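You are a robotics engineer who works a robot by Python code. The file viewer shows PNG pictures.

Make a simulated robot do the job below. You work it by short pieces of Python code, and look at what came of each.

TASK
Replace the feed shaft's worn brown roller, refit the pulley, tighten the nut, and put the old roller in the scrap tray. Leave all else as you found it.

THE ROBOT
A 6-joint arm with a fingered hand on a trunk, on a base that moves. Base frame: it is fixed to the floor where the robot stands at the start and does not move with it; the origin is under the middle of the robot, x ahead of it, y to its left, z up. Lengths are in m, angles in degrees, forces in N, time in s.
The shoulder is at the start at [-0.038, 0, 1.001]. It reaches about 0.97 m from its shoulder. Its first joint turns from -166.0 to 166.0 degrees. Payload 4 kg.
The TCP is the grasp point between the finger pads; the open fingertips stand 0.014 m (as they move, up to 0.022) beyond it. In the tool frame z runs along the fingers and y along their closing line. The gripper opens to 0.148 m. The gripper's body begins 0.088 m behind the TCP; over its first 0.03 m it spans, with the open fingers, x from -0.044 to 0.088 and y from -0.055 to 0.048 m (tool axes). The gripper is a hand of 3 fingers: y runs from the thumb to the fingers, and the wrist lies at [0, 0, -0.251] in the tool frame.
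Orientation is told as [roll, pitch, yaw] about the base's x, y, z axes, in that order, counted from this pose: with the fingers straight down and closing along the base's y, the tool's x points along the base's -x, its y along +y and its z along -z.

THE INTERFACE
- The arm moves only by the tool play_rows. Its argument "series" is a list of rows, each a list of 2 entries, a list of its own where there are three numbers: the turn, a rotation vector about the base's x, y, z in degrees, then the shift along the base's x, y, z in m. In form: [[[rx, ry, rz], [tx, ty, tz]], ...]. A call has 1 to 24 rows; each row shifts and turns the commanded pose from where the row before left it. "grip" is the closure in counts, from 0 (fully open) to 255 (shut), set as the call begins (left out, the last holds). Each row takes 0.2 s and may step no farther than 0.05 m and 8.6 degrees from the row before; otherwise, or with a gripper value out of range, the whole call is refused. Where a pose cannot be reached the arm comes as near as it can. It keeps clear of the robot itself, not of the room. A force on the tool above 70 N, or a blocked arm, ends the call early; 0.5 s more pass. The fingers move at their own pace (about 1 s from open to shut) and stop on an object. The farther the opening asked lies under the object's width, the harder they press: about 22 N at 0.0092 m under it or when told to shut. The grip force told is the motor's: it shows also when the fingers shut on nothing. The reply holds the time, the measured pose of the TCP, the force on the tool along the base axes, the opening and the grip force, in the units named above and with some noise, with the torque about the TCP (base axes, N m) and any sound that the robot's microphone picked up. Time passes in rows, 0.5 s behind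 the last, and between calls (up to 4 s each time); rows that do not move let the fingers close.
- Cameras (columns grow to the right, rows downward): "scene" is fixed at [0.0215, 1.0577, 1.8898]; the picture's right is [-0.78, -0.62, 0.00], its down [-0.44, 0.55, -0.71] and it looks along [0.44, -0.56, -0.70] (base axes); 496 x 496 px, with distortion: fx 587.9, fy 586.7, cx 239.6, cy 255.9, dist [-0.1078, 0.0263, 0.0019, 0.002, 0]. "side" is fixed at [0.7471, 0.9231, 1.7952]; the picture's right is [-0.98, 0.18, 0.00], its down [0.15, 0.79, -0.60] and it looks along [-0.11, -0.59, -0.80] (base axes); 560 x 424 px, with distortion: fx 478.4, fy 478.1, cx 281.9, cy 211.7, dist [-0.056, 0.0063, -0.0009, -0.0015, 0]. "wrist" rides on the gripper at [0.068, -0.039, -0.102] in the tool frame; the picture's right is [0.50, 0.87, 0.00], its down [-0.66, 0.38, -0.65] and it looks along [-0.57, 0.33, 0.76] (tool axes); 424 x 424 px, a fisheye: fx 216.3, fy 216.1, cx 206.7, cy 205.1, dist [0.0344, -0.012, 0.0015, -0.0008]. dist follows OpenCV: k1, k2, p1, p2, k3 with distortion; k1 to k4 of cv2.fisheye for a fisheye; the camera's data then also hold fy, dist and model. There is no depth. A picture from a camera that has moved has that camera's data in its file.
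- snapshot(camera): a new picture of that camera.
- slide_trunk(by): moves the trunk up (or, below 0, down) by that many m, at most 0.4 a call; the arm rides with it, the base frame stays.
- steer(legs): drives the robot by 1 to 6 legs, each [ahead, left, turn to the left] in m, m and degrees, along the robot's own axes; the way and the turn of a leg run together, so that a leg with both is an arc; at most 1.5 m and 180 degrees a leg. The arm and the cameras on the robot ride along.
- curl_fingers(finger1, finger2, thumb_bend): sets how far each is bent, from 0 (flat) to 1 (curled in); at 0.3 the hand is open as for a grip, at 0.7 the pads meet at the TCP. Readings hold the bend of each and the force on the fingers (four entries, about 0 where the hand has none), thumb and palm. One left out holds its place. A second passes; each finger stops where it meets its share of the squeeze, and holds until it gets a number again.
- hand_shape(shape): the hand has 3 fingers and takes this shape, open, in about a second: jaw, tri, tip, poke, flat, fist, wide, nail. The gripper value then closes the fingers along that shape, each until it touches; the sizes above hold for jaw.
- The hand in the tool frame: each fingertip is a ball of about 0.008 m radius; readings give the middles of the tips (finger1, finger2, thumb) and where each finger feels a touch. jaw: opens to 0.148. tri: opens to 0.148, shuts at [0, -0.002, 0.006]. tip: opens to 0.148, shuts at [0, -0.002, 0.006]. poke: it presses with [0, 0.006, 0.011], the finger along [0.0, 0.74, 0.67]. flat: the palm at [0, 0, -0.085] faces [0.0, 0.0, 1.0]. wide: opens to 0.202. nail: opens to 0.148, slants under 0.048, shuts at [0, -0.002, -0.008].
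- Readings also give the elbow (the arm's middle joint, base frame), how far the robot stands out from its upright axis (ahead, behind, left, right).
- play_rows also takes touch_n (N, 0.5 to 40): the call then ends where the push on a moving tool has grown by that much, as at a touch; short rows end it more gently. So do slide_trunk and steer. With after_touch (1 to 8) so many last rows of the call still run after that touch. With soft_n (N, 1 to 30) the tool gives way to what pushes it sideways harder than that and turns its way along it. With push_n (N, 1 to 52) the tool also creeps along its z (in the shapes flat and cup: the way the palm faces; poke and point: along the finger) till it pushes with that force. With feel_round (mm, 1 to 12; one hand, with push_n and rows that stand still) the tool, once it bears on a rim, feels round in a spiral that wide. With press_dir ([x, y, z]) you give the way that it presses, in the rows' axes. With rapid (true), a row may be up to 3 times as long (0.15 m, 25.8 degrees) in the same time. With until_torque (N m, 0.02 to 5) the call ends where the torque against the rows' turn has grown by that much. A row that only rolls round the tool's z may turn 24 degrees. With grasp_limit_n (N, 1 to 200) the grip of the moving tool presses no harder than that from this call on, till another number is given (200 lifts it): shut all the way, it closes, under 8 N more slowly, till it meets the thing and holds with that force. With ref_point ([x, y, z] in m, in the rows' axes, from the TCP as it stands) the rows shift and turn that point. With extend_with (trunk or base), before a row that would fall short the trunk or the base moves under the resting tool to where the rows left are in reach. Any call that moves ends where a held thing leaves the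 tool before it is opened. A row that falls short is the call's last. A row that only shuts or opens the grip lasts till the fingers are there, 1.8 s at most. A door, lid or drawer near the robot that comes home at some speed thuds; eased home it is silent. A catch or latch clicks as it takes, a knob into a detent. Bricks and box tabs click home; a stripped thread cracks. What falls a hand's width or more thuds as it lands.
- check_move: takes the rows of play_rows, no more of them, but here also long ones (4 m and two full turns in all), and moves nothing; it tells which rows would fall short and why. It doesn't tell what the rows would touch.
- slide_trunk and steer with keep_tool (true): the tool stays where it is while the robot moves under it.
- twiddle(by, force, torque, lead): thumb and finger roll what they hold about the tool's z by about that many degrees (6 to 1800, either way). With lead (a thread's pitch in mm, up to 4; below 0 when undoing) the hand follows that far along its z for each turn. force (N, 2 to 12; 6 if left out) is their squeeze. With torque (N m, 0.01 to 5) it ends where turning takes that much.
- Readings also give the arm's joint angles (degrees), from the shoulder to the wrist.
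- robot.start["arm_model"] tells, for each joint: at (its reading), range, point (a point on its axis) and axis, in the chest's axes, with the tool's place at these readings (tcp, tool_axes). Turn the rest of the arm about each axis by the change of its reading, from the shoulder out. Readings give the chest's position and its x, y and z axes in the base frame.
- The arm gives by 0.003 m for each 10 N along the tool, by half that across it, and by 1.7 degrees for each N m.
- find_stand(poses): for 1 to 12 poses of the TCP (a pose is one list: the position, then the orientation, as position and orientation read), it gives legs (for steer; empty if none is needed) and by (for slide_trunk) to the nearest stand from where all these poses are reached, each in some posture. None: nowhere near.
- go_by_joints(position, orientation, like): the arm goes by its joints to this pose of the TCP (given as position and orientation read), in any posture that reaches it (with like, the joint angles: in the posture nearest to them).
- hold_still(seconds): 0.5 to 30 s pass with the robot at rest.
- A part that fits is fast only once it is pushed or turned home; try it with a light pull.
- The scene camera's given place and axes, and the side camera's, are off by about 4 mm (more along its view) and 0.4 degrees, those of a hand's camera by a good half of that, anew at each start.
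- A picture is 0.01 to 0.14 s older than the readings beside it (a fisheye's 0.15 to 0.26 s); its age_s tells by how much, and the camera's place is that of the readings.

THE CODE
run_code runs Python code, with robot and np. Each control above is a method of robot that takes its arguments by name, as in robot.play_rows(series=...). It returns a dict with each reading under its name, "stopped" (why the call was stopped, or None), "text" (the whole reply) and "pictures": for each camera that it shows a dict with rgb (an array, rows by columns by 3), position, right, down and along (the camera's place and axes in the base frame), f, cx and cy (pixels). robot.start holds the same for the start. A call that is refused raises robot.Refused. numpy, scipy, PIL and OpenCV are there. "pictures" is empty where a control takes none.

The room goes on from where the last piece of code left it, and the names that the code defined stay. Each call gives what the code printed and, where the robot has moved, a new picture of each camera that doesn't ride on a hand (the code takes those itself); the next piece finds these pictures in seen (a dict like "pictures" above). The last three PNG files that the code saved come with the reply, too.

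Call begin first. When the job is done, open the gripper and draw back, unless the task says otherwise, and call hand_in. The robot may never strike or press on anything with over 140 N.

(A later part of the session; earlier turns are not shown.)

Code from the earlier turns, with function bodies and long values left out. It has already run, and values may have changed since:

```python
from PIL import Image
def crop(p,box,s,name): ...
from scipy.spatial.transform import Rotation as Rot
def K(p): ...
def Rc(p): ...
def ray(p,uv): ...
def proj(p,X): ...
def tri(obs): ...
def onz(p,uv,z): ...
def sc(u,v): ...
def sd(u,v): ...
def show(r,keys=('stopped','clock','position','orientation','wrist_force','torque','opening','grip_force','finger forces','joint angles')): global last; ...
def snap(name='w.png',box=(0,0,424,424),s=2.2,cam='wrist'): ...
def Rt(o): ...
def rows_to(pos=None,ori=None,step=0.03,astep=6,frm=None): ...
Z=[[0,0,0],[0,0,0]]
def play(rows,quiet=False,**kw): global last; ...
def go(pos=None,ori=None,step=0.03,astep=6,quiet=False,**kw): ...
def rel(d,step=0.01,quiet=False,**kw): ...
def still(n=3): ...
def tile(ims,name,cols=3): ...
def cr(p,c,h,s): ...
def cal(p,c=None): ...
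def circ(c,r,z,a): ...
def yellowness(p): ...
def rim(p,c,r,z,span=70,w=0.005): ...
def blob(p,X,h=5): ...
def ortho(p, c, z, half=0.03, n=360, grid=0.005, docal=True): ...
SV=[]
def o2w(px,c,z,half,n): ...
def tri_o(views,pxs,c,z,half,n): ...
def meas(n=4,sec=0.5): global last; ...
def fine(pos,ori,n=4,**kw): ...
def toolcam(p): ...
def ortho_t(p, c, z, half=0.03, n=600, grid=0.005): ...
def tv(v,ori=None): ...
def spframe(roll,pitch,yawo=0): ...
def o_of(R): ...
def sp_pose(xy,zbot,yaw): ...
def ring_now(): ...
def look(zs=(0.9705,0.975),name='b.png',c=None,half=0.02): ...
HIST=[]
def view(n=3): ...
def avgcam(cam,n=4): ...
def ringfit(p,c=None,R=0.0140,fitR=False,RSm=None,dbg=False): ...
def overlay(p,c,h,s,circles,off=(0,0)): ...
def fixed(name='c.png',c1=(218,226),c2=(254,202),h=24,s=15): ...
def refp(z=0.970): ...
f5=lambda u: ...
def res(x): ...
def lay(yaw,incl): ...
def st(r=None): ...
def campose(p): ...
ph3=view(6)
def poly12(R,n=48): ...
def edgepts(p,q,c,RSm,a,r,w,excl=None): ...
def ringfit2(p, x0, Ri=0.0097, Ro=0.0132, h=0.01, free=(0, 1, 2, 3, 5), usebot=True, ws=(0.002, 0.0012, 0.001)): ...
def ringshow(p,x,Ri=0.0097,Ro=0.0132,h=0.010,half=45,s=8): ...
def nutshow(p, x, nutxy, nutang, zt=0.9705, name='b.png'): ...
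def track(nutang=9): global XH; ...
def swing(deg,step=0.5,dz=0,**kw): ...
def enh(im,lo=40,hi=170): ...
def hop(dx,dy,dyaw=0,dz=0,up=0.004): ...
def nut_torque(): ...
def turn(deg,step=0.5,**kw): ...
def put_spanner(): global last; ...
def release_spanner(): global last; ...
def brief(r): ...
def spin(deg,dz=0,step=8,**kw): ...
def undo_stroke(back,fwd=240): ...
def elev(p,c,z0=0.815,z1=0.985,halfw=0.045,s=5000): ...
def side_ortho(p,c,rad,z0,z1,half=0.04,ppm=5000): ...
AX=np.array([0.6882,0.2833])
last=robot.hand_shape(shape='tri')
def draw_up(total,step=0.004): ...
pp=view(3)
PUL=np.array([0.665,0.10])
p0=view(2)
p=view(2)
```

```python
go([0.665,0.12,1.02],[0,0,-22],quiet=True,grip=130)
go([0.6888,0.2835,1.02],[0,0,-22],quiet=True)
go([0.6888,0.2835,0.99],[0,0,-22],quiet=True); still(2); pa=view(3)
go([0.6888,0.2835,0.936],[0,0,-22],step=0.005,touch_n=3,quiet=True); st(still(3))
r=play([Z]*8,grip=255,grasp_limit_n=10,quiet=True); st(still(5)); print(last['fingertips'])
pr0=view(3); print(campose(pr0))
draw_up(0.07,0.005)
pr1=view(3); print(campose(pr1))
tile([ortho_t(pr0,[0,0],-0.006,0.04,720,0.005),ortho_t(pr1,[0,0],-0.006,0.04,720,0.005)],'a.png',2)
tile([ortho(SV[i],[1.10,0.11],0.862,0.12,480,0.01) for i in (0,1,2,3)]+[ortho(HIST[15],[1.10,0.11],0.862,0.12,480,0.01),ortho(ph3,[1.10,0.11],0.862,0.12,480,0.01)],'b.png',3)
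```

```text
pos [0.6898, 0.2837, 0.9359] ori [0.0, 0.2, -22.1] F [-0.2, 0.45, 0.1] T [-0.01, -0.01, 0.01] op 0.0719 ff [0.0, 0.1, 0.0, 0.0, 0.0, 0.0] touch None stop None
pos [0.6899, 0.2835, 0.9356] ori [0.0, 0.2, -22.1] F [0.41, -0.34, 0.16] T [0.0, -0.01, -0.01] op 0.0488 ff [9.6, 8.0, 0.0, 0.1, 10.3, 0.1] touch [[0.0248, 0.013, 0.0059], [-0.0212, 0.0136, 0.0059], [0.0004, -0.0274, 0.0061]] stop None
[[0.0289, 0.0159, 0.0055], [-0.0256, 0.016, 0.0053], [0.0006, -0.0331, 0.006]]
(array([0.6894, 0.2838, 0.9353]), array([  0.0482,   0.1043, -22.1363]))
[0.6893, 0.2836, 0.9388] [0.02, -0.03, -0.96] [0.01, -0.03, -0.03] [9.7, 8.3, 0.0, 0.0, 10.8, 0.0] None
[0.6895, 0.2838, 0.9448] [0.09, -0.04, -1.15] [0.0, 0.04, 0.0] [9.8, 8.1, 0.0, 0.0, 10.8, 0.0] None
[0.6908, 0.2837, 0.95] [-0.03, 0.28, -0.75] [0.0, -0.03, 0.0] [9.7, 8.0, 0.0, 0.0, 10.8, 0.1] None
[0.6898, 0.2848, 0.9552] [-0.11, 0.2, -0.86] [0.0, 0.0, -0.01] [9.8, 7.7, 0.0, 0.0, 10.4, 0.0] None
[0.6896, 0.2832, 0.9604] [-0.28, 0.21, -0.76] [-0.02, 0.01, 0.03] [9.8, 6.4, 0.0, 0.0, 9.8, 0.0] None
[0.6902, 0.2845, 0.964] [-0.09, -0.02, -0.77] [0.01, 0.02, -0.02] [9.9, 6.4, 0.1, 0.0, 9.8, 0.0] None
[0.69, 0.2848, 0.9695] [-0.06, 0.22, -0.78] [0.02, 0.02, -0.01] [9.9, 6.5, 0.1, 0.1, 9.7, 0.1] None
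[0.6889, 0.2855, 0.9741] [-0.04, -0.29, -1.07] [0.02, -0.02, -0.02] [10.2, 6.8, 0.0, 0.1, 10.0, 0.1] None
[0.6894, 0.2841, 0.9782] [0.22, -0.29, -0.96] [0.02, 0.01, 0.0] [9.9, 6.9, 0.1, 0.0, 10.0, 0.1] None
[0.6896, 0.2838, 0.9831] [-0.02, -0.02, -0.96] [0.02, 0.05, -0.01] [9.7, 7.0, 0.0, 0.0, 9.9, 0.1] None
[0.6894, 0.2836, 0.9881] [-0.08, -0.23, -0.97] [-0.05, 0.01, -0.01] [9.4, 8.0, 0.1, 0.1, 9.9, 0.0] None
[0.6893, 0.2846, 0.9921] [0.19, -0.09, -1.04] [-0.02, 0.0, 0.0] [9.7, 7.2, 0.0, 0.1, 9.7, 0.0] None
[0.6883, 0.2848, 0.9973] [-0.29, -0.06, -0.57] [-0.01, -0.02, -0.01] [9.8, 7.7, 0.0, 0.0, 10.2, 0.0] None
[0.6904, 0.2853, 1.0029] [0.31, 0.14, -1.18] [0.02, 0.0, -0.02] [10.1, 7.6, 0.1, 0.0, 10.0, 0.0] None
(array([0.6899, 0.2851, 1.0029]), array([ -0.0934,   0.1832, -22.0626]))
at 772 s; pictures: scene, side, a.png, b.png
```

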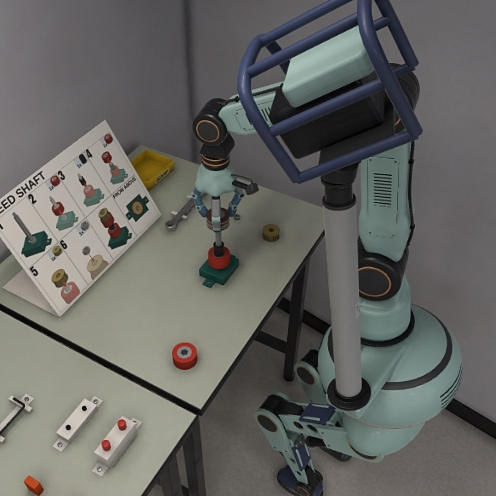

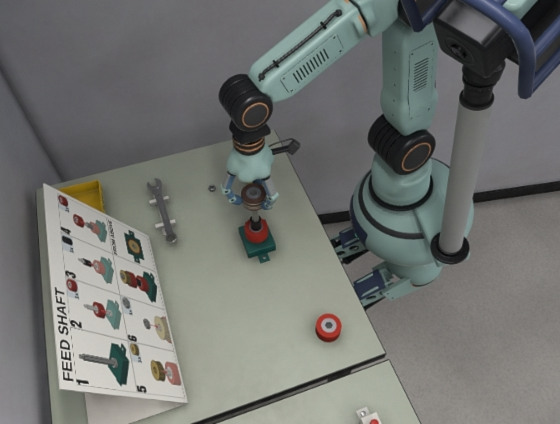

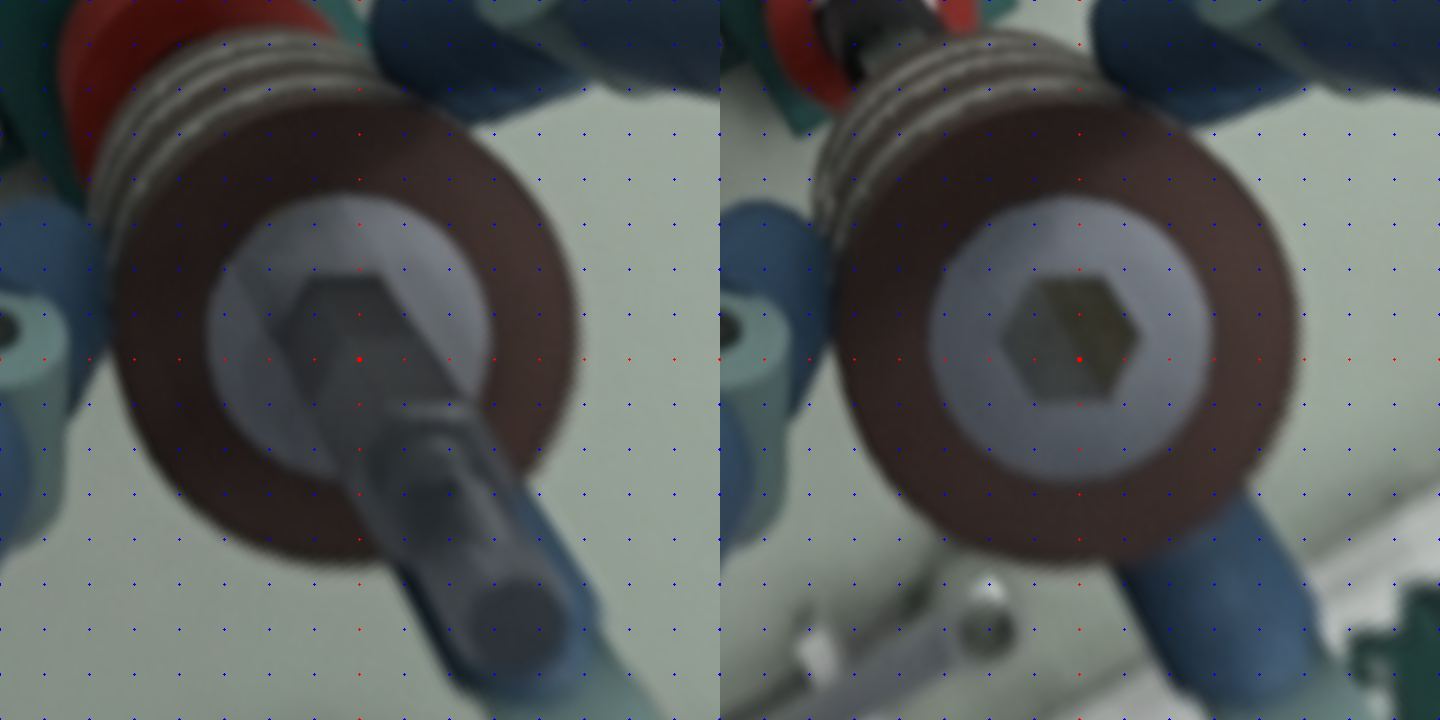

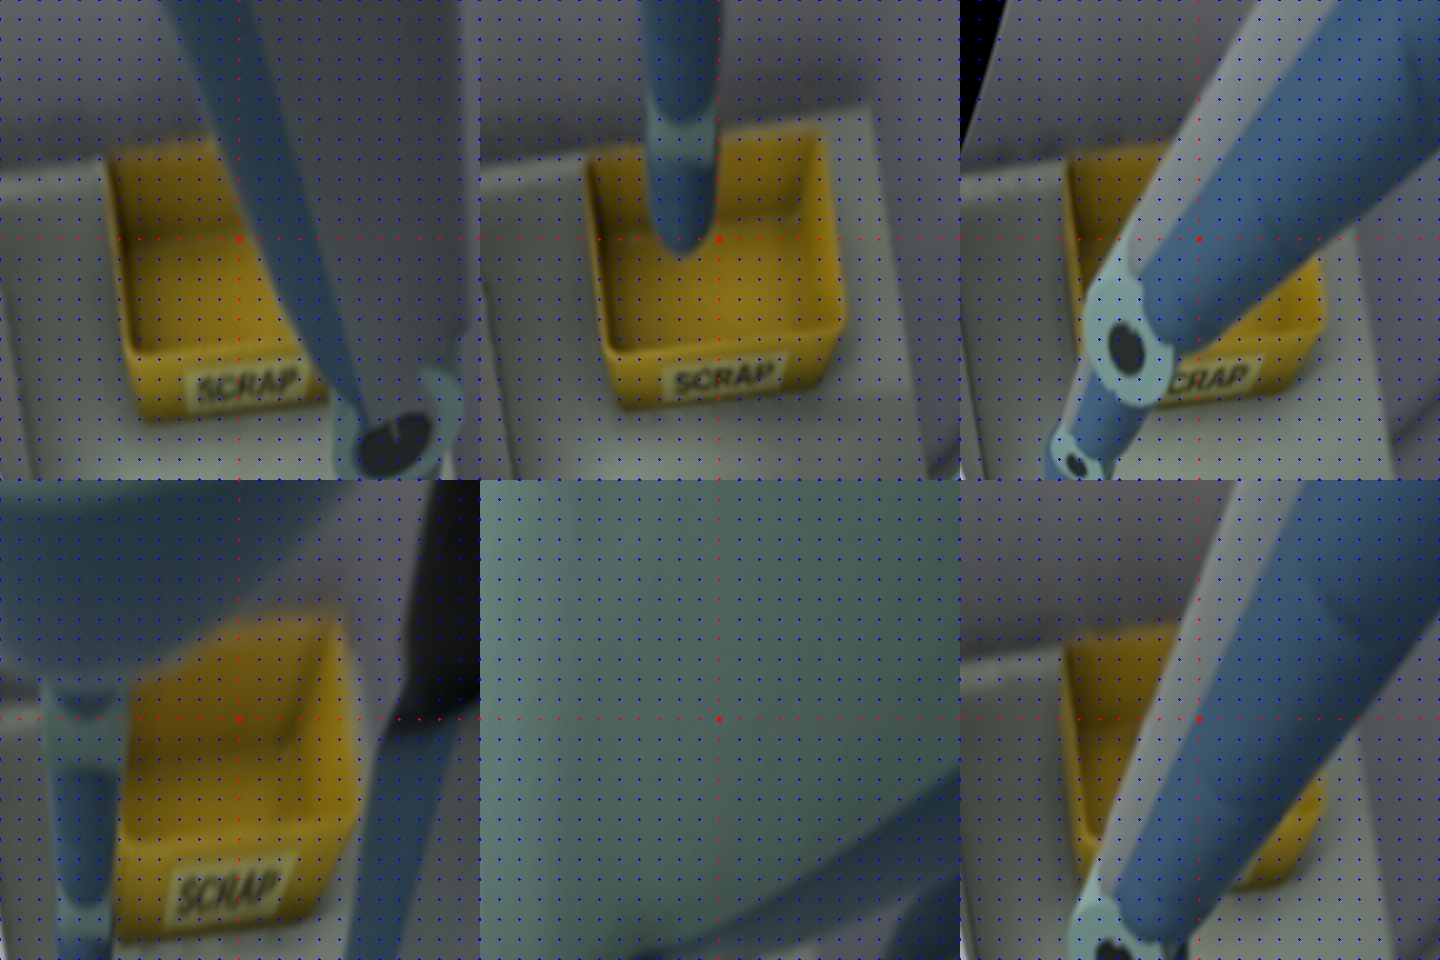

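```python
rel([0,0,0.03],quiet=True)
go([0.80,0.16,1.03],[0,0,-21],step=0.02,quiet=True)
r=robot.steer(legs=[[0.06,0,0]],touch_n=5); last=r; st(); print(r['robot x, y, heading'])
Rtray=Rot.from_rotvec(np.radians(-7)*np.array([-0.156,0.988,0])).as_matrix()@Rt([0,0,-21]); otray=o_of(Rtray); print(otray,Rtray[:,2])
rows=rows_to([1.0,0.12,0.97],otray,0.03,6)+rows_to([1.094,0.112,0.93],None,0.03,6,frm=([1.0,0.12,0.97],otray))+[[[0,0,0],[0,0,-0.04]]]*2
print(robot.check_move(series=rows)['text'])
```

```text
pos [0.8607, 0.1592, 1.0306] ori [0.2, -0.4, -21.2] F [-0.6, -0.4, -0.8] T [0.03, -0.01, 0.01] op 0.0496 ff [9.4, 7.9, 0.0, 0.0, 10.3, 0.1] touch [[0.0239, 0.0126, 0.0061], [-0.0218, 0.0129, 0.0058], [-0.0001, -0.0268, 0.0059]] stop None
[0.4236, 0.1891, -0.2]
[  3.5111  -6.0615 -21.186 ] [ 0.1204  0.019  -0.9925]
every row is in reach
fingertips at the last pose, as now bent (base frame): [[1.074, 0.138, 0.842], [1.126, 0.116, 0.849], [1.084, 0.081, 0.842]]
at 777 s; pictures: scene, side
```

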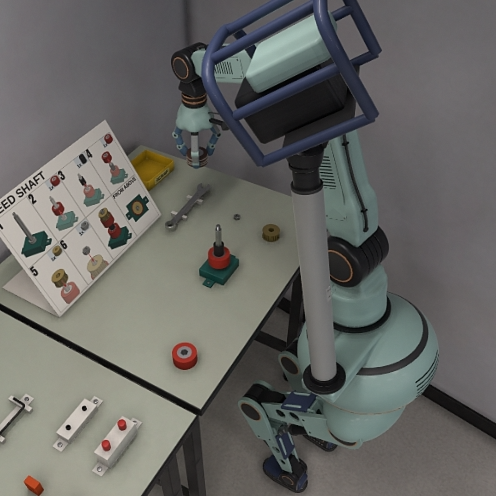

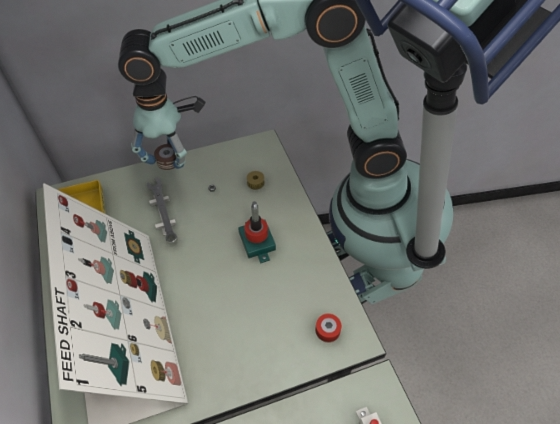

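```python
r=go([1.0,0.12,0.99],otray,step=0.025,quiet=True); st()
p=view(3)
Image.fromarray(p['rgb']).resize((848,848),Image.BICUBIC).save('a.png')
ortho(p,(1.10,0.113),0.86,half=0.12,n=720,grid=0.02).save('b.png')
```

```text
pos [1.0018, 0.1207, 0.9895] ori [3.5, -6.0, -21.1] F [-0.5, 0.2, -0.8] T [0.02, -0.01, -0.02] op 0.0493 ff [10.1, 7.7, 0.1, 0.0, 10.0, 0.0] touch [[0.0243, 0.0124, 0.0056], [-0.0216, 0.0131, 0.0049], [-0.0006, -0.0267, 0.0063]] stop None
at 779 s; pictures: scene, side, a.png, b.png
```

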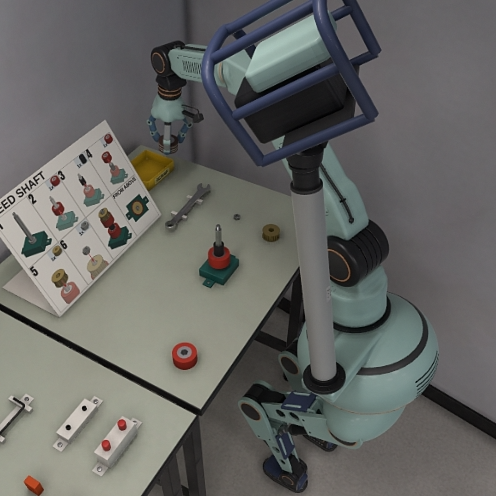

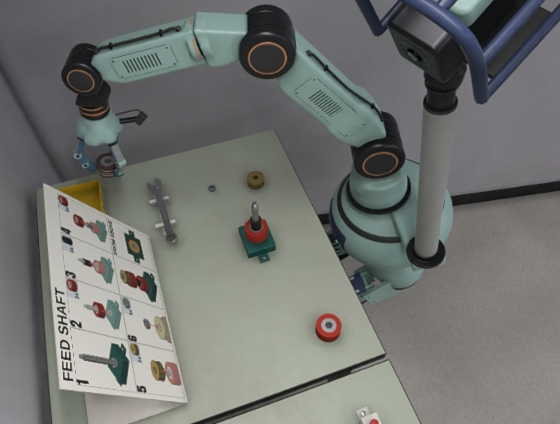

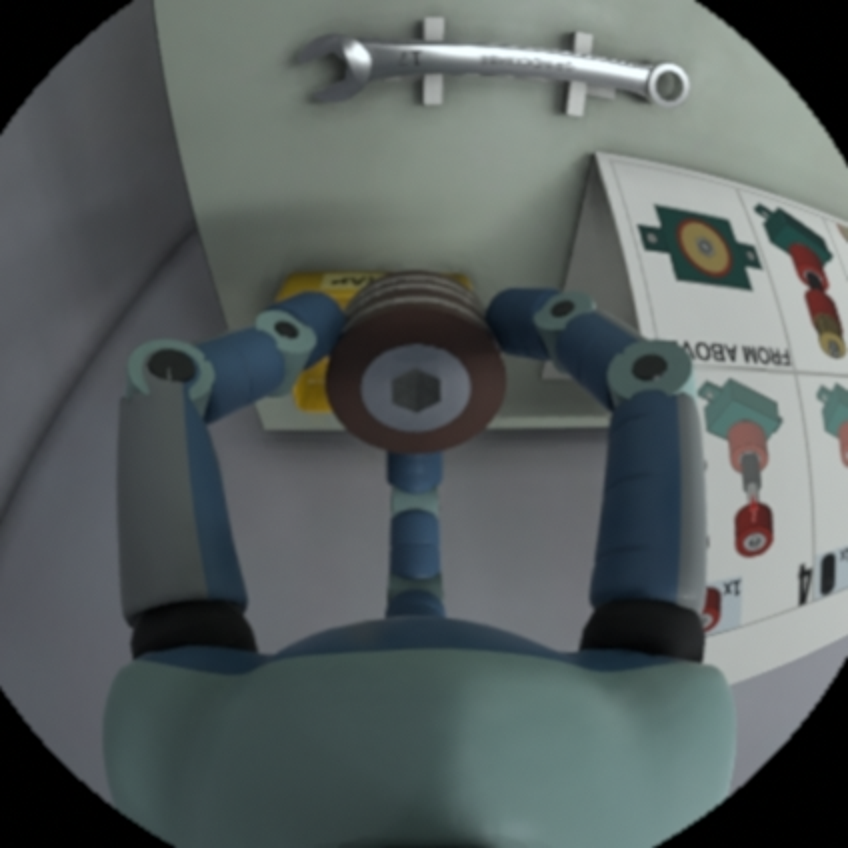

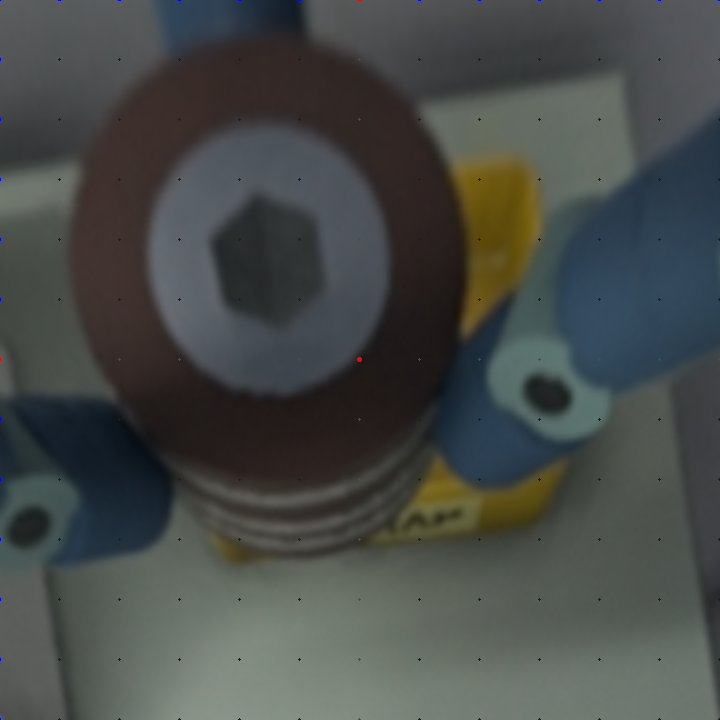

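```python
r=go([1.094,0.112,0.925],otray,step=0.02,quiet=True,touch_n=6); st()
p=view(3)
Image.fromarray(p['rgb']).resize((848,848),Image.BICUBIC).save('a.png')
ortho(p,(1.10,0.113),0.86,half=0.12,n=720,grid=0.02).save('b.png')
fixed('c.png',(150,160),(85,190),40,8)
```

```text
pos [1.095, 0.1126, 0.9234] ori [3.7, -6.0, -21.2] F [-0.1, -0.4, -2.1] T [-0.02, 0.0, 0.03] op 0.0493 ff [10.2, 7.6, 0.1, 0.1, 9.7, 0.1] touch [[0.0236, 0.0125, 0.0057], [-0.0221, 0.0132, 0.0043], [0.0001, -0.027, 0.0061]] stop None
at 784 s; pictures: scene, side, a.png, b.png, c.png
```

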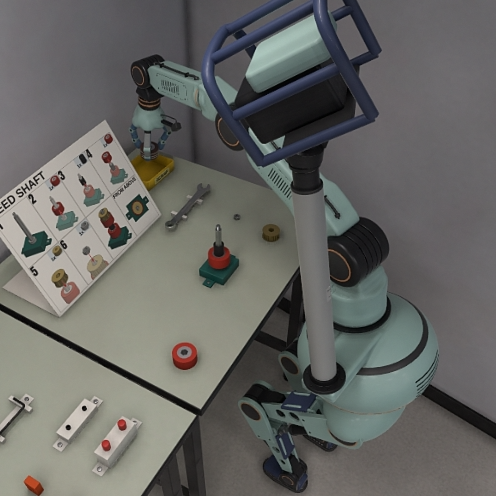

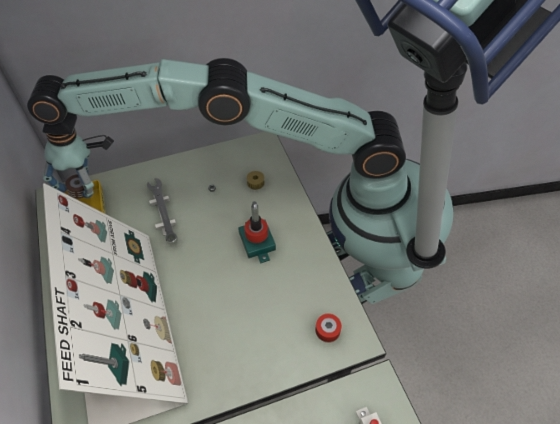

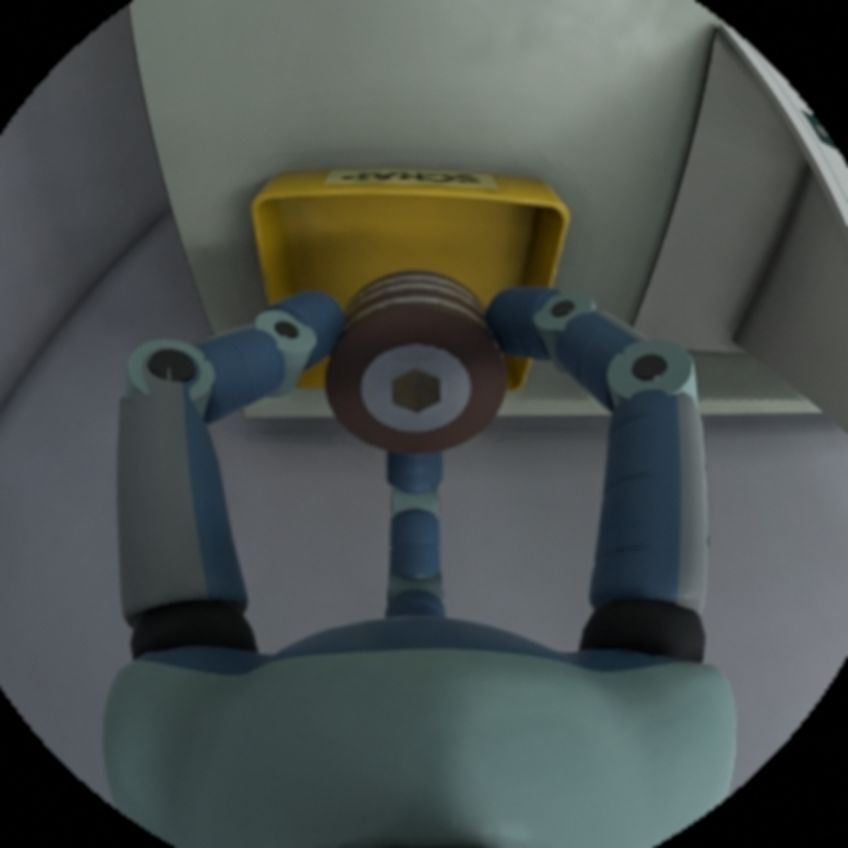

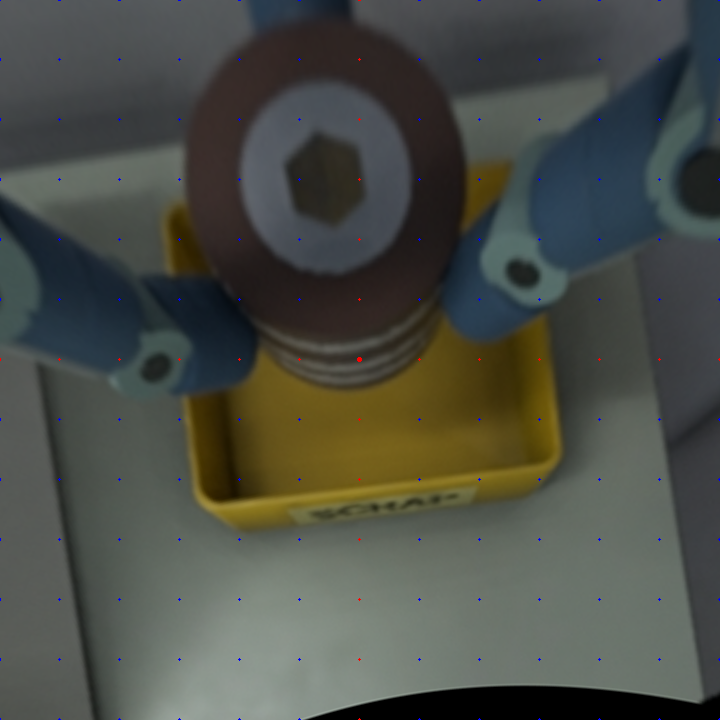

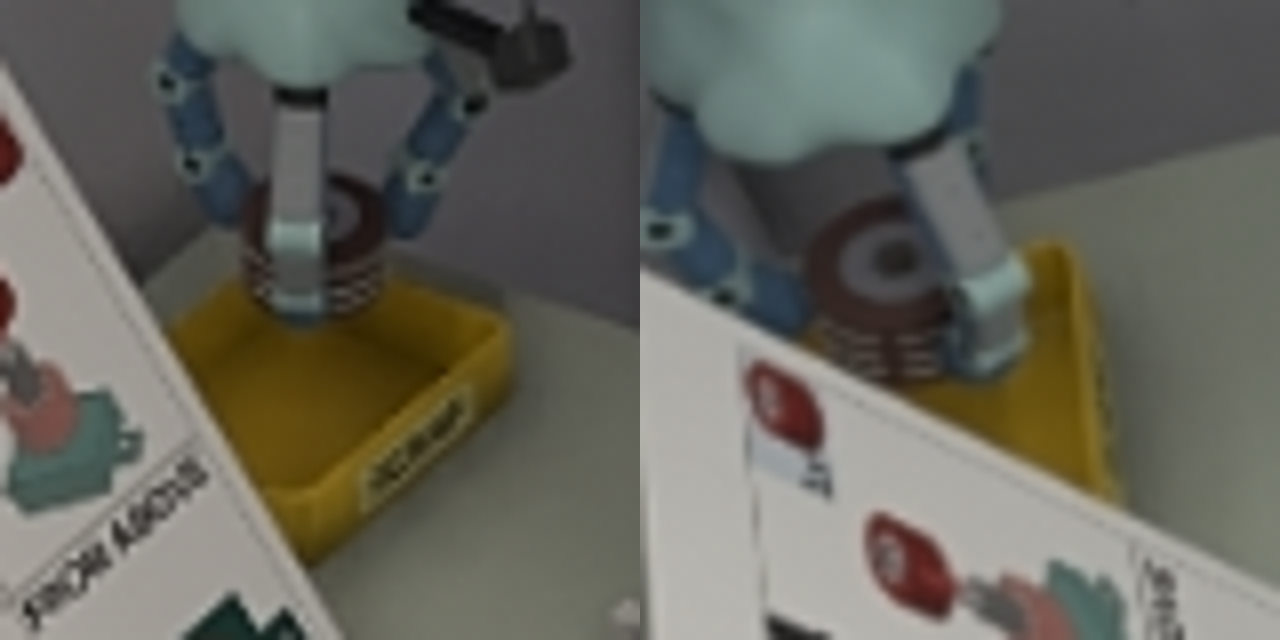

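```python
r=go([1.100,0.113,0.885],otray,step=0.01,quiet=True,touch_n=4); st()
still(3); st()
if not r['stopped']:
    r=rel([0,0,-0.040],step=0.003,quiet=True,touch_n=2.5); st()
    still(3); st()
p=view(3)
Image.fromarray(p['rgb']).resize((848,848),Image.BICUBIC).save('a.png')
fixed('c.png',(150,165),(85,195),40,8)
```

```text
pos [1.0985, 0.1119, 0.8861] ori [3.7, -5.9, -21.2] F [1.5, 1.1, -1.1] T [-0.02, -0.01, -0.02] op 0.0485 ff [9.8, 8.0, 0.1, 0.0, 9.4, 0.0] touch [[0.0245, 0.0145, 0.0058], [-0.0235, 0.0145, 0.0052], [0.0005, -0.0266, 0.0057]] stop None
pos [1.0986, 0.1119, 0.8862] ori [3.7, -6.0, -21.2] F [0.15, -0.06, -1.18] T [0.02, 0.01, 0.02] op 0.0485 ff [9.9, 8.1, 0.0, 0.0, 9.4, 0.0] touch [[0.0241, 0.0136, 0.0059], [-0.0238, 0.0138, 0.0049], [-0.0002, -0.0268, 0.006]] stop None
{'stopped': "stopped in row 14: the force on the tool changed by as much as was asked; the commanded pose now lies on the row's line, as far along as the tool got", 'clock': 789.9, 'position': [1.0976, 0.1112, 0.8495], 'orientation': [3.7, -5.9, -21.2], 'wrist_force': [0.3, -0.3, 0.1], 'torque': [-0.06, 0.02, -0.01], 'opening': 0.0494, 'grip_force': 9.9, 'finger forces': [10.9, 7.7, 0.0, 0.1, 9.7, 0.0], 'joint angles': [7.2, 49.0, 0.0, 45.4, 3.7, 67.8, -77.3]}
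pos [1.0976, 0.1112, 0.8495] ori [3.7, -5.9, -21.2] F [0.3, -0.3, 0.1] T [-0.06, 0.02, -0.01] op 0.0494 ff [10.9, 7.7, 0.0, 0.1, 9.7, 0.0] touch [[0.0233, 0.0138, 0.0058], [-0.0225, 0.0145, 0.0056], [0.0, -0.0273, 0.0063]] stop stopped in row 14: the force on the tool changed by as much as was asked; the commanded pose now lies on the row's line, as far along as the tool got
pos [1.0976, 0.1112, 0.8495] ori [3.7, -5.9, -21.2] F [-0.09, 0.05, 0.71] T [0.02, 0.08, -0.04] op 0.0494 ff [10.9, 7.6, 0.0, 0.0, 9.7, 0.0] touch [[0.0238, 0.014, 0.0064], [-0.0227, 0.0147, 0.0061], [-0.0001, -0.0277, 0.0061]] stop None
at 791 s; pictures: scene, side, a.png, c.png
```

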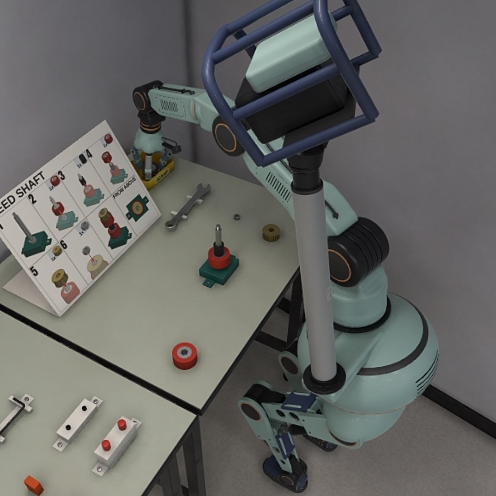

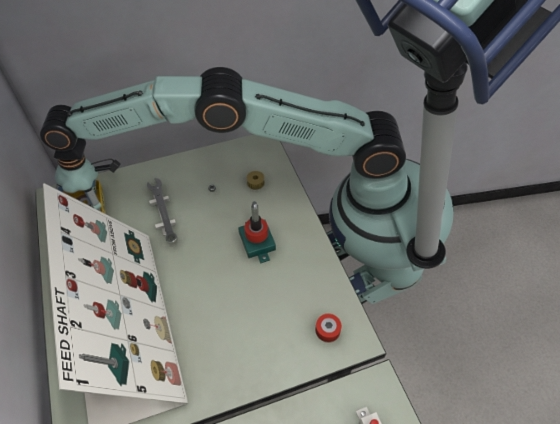

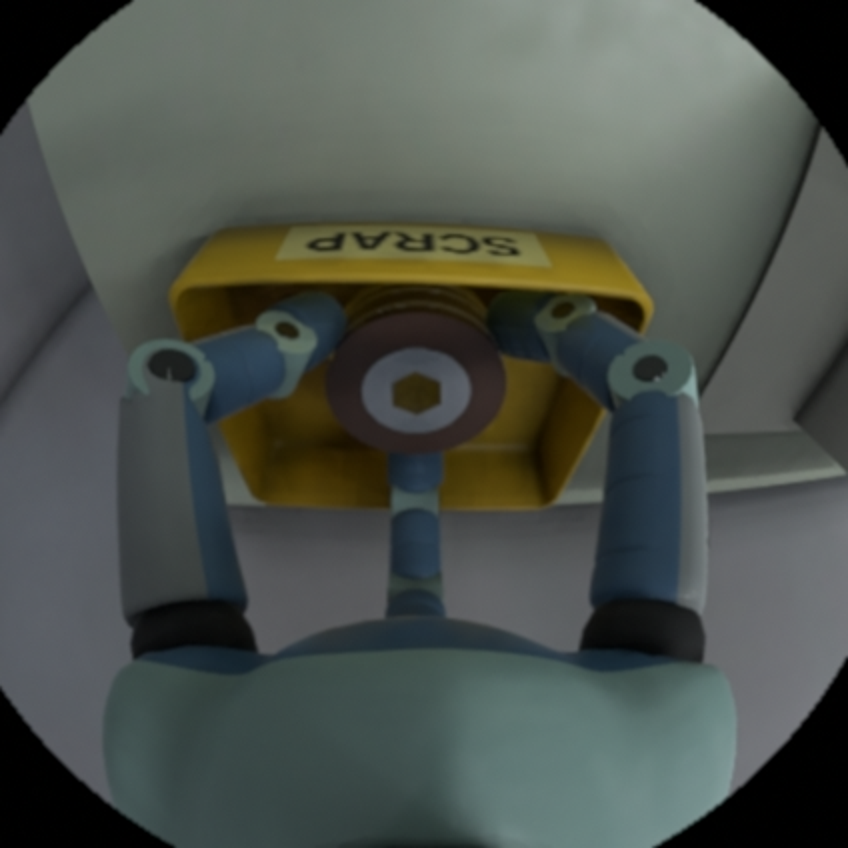

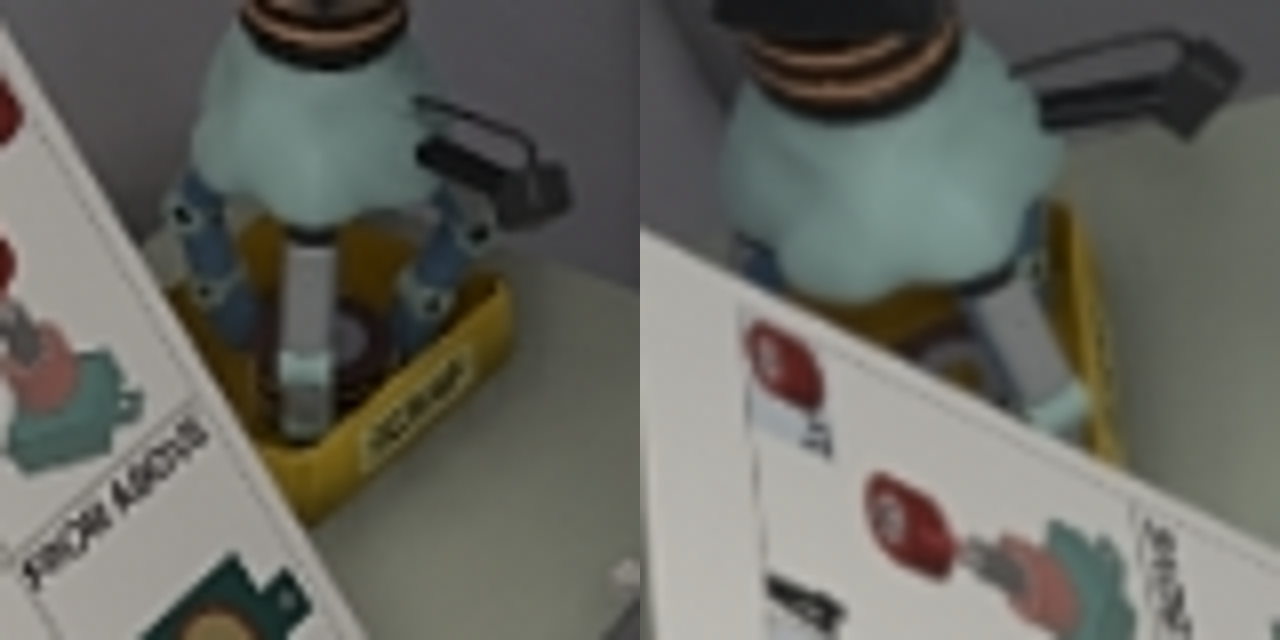

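```python
play([Z]*4,grip=155,quiet=True); st()
p1=view(2)
print(last['fingertips'])
Image.fromarray(p1['rgb']).resize((848,848),Image.BICUBIC).save('a.png')
```

```text
pos [1.0977, 0.1112, 0.8493] ori [3.7, -6.0, -21.2] F [-0.11, -0.18, 0.35] T [0.0, -0.01, 0.01] op 0.0573 ff [0.0, 0.0, 0.0, 0.0, 0.0, 0.0] touch None stop None
[[0.0309, 0.0185, 0.0058], [-0.0311, 0.019, 0.0055], [0.0, -0.0366, 0.0062]]
at 792 s; pictures: scene, side, a.png
```

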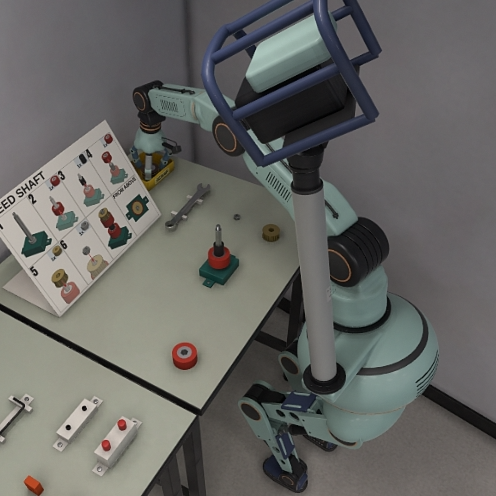

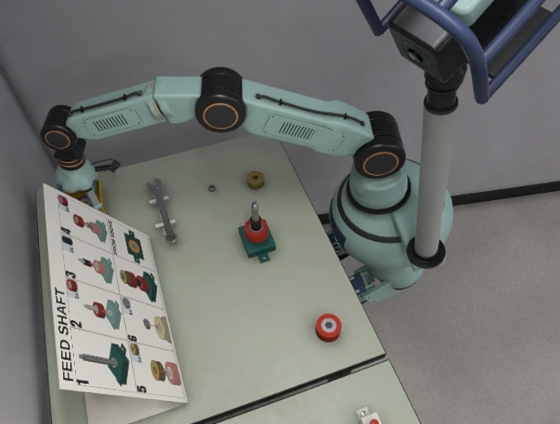

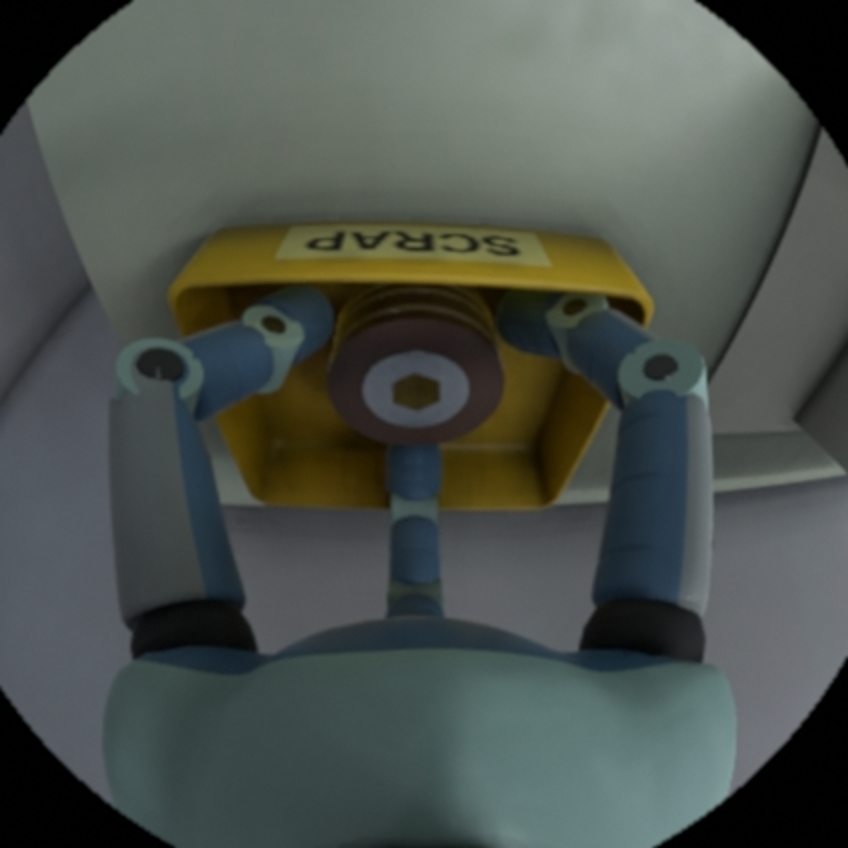

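```python
r=rel([0,0,0.05],step=0.005,quiet=True,touch_n=5); st()
r=go([1.06,0.112,0.96],otray,step=0.02,quiet=True); st()
p=view(2)
Image.fromarray(p['rgb']).resize((848,848),Image.BICUBIC).save('a.png')
r=go([0.86,0.16,1.04],[0,0,-21],step=0.03,quiet=True); st()
last=robot.steer(legs=[[-0.06,0,0]]); print(last['text'])
```

```text
pos [1.0983, 0.1121, 0.8987] ori [3.7, -6.0, -21.2] F [0.2, -0.1, 0.8] T [0.02, 0.0, -0.01] op 0.0573 ff [0.1, 0.0, 0.0, 0.0, 0.1, 0.1] touch None stop None
pos [1.0599, 0.1125, 0.9597] ori [3.3, -6.1, -21.1] F [0.2, 0.5, -1.0] T [0.0, -0.01, -0.01] op 0.0573 ff [0.0, 0.0, 0.0, 0.1, 0.0, 0.0] touch None stop None
pos [0.8603, 0.1599, 1.0403] ori [-0.1, -0.3, -21.2] F [-0.4, 0.7, -0.1] T [0.01, 0.02, 0.03] op 0.0574 ff [0.0, 0.1, 0.0, 0.0, 0.0, 0.0] touch None stop None
clock: 799.1
position: [0.7998, 0.159, 1.0398]
orientation: [-0.1, -0.2, -21.2]
wrist_force: [0.6, -0.3, 0.1]
torque: [0.0, -0.01, 0.0]
opening: 0.0574
grip_force: 0.1
shape: tri
bend: [0.54, 0.54, 0.54]
finger forces: [0.1, 0.0, 0.0, 0.1, 0.0, 0.1]
fingertips: [[0.0324, 0.0187, 0.0062], [-0.0311, 0.019, 0.0055], [0.0, -0.0366, 0.0062]]
joint angles: [4.1, 3.4, 0.0, 91.9, 0.7, 73.3, -73.2]
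elbow: [0.4591, 0.1883, 1.3541]
trunk travel left (down, up): [-0.15, 0.167]
robot x, y, heading: [0.366, 0.1922, -0.0]
stands out: [0.508, 0.316, 0.373, 0.26]
chest position: [0.2961, 0.1899, 1.0063]
chest axes: [[0.9807, -0.0009, -0.1956], [0.0009, 1.0, 0.0], [0.1956, -0.0002, 0.9807]]
at 799 s; pictures: scene, side, a.png
```

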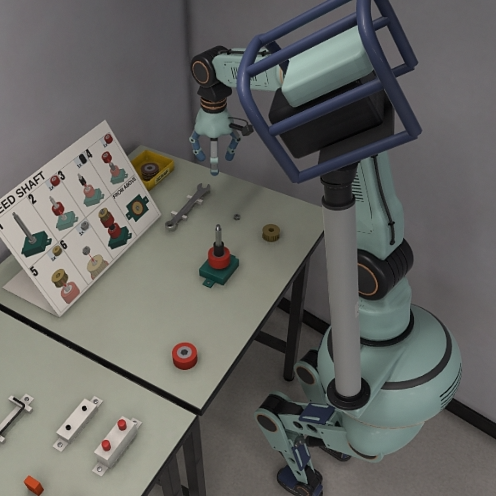

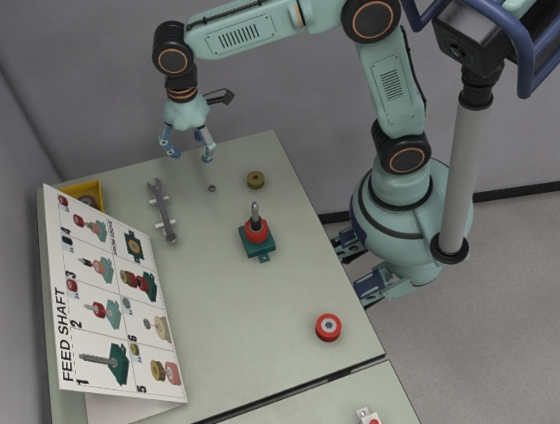

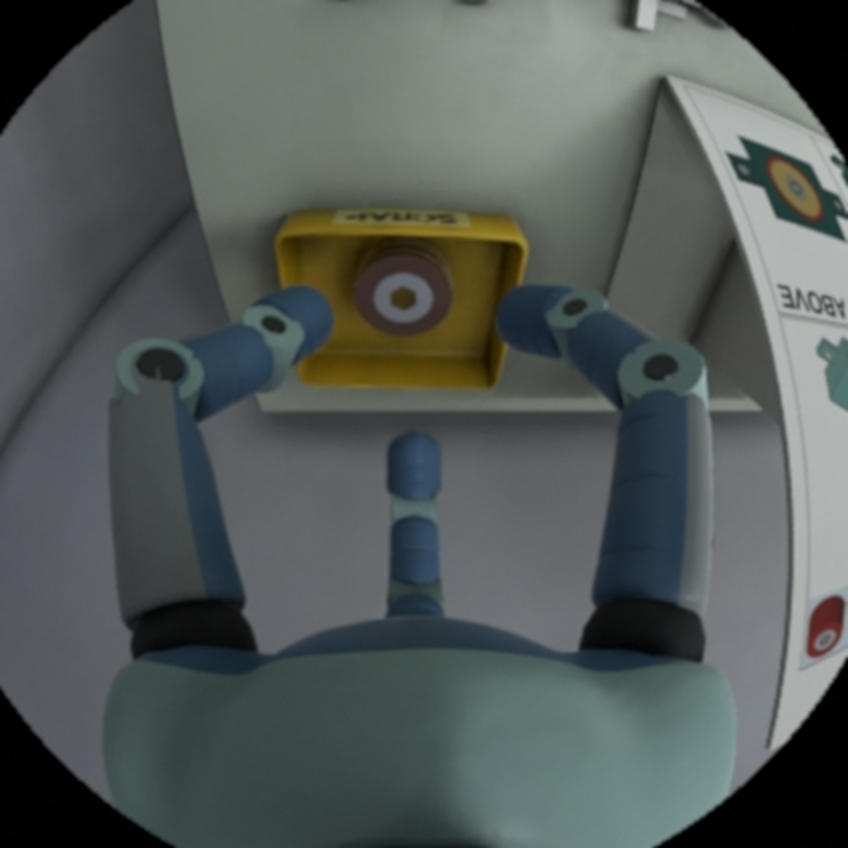

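```python
play([Z]*2,grip=60,quiet=True)
r=go([0.675,0.29,1.03],[0,0,-22],step=0.03,quiet=True); st()
p=view(3); PS1=p
Image.fromarray(p['rgb']).resize((848,848),Image.BICUBIC).save('a.png')
tile([ortho(p,AX,0.9735,half=0.015,n=450,grid=0.005),ortho(p,AX,0.962,half=0.015,n=450,grid=0.005)],'b.png',2)
print(AX)
rows=rows_to([0.578,0.535,1.03],[0,0,-22],0.2,20)+[[[0,0,0],[0,0,-0.1]],[[0,0,0],[0,0,-0.09]]]
print(robot.check_move(series=rows)['text'])
```

```text
pos [0.6756, 0.291, 1.0314] ori [0.0, 0.0, -22.1] F [0.2, 0.6, 0.0] T [-0.02, -0.01, 0.0] op 0.1103 ff [0.0, 0.0, 0.1, 0.0, 0.0, 0.0] touch None stop None
[0.6882 0.2833]
every row is in reach
fingertips at the last pose, as now bent (base frame): [[0.538, 0.584, 0.833], [0.641, 0.543, 0.833], [0.553, 0.475, 0.833]]
at 802 s; pictures: scene, side, a.png, b.png
```

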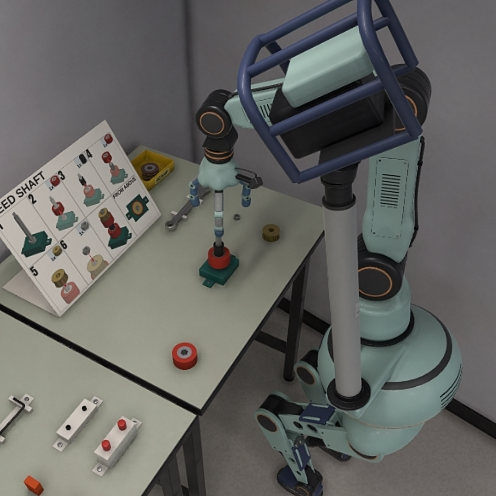

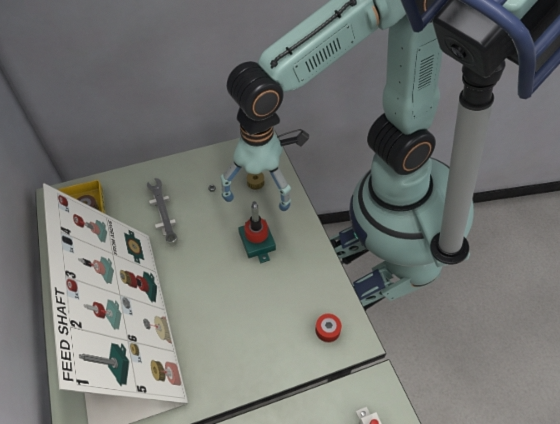

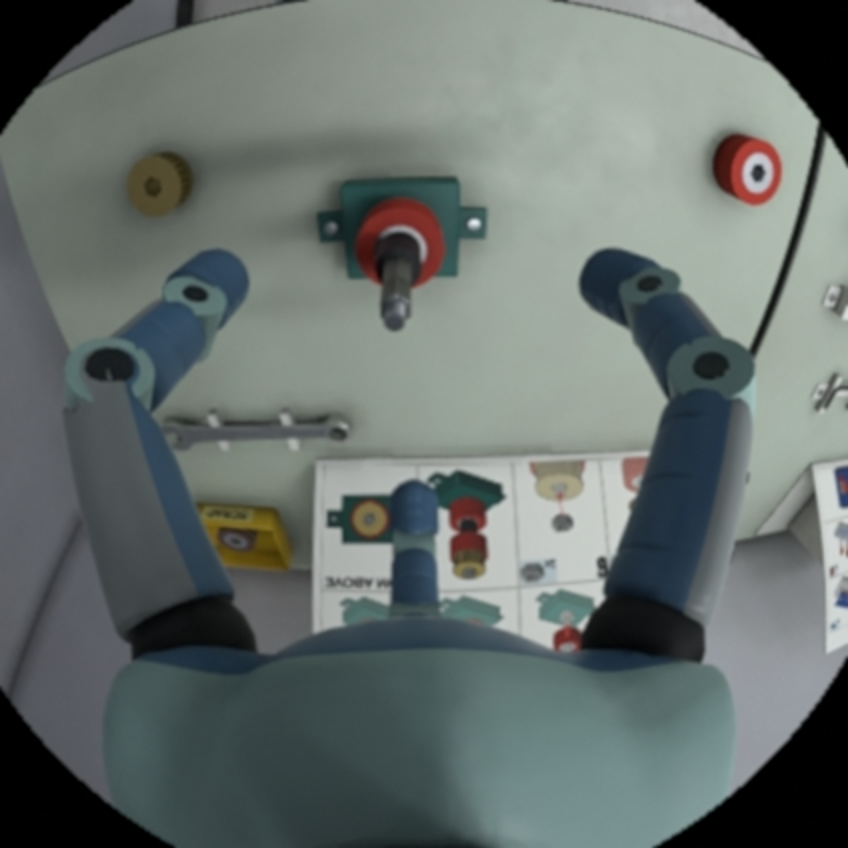

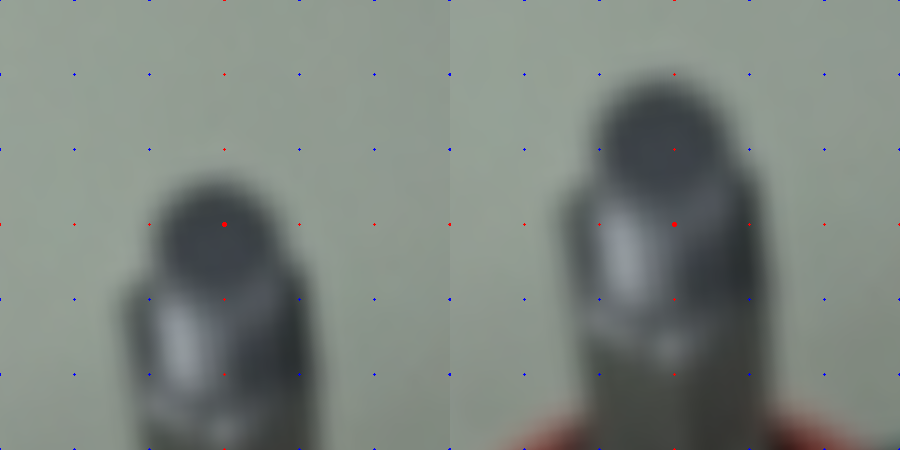

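```python
r=go([0.66,0.42,1.03],[0,0,-22],step=0.03,quiet=True)
r=go([0.64,0.545,0.93],[0,0,-22],step=0.03,quiet=True); still(2); st()
p=view(4); PN1=p
Image.fromarray(p['rgb']).resize((848,848),Image.BICUBIC).save('a.png')
ortho(p,(0.578,0.535),0.852,half=0.04,n=800,grid=0.005).save('b.png')
```

```text
pos [0.6403, 0.5446, 0.9282] ori [0.0, 0.1, -21.7] F [-0.41, -0.15, -0.21] T [0.0, -0.02, 0.02] op 0.1103 ff [0.0, 0.0, 0.0, 0.0, 0.0, 0.0] touch None stop None
at 806 s; pictures: scene, side, a.png, b.png
```

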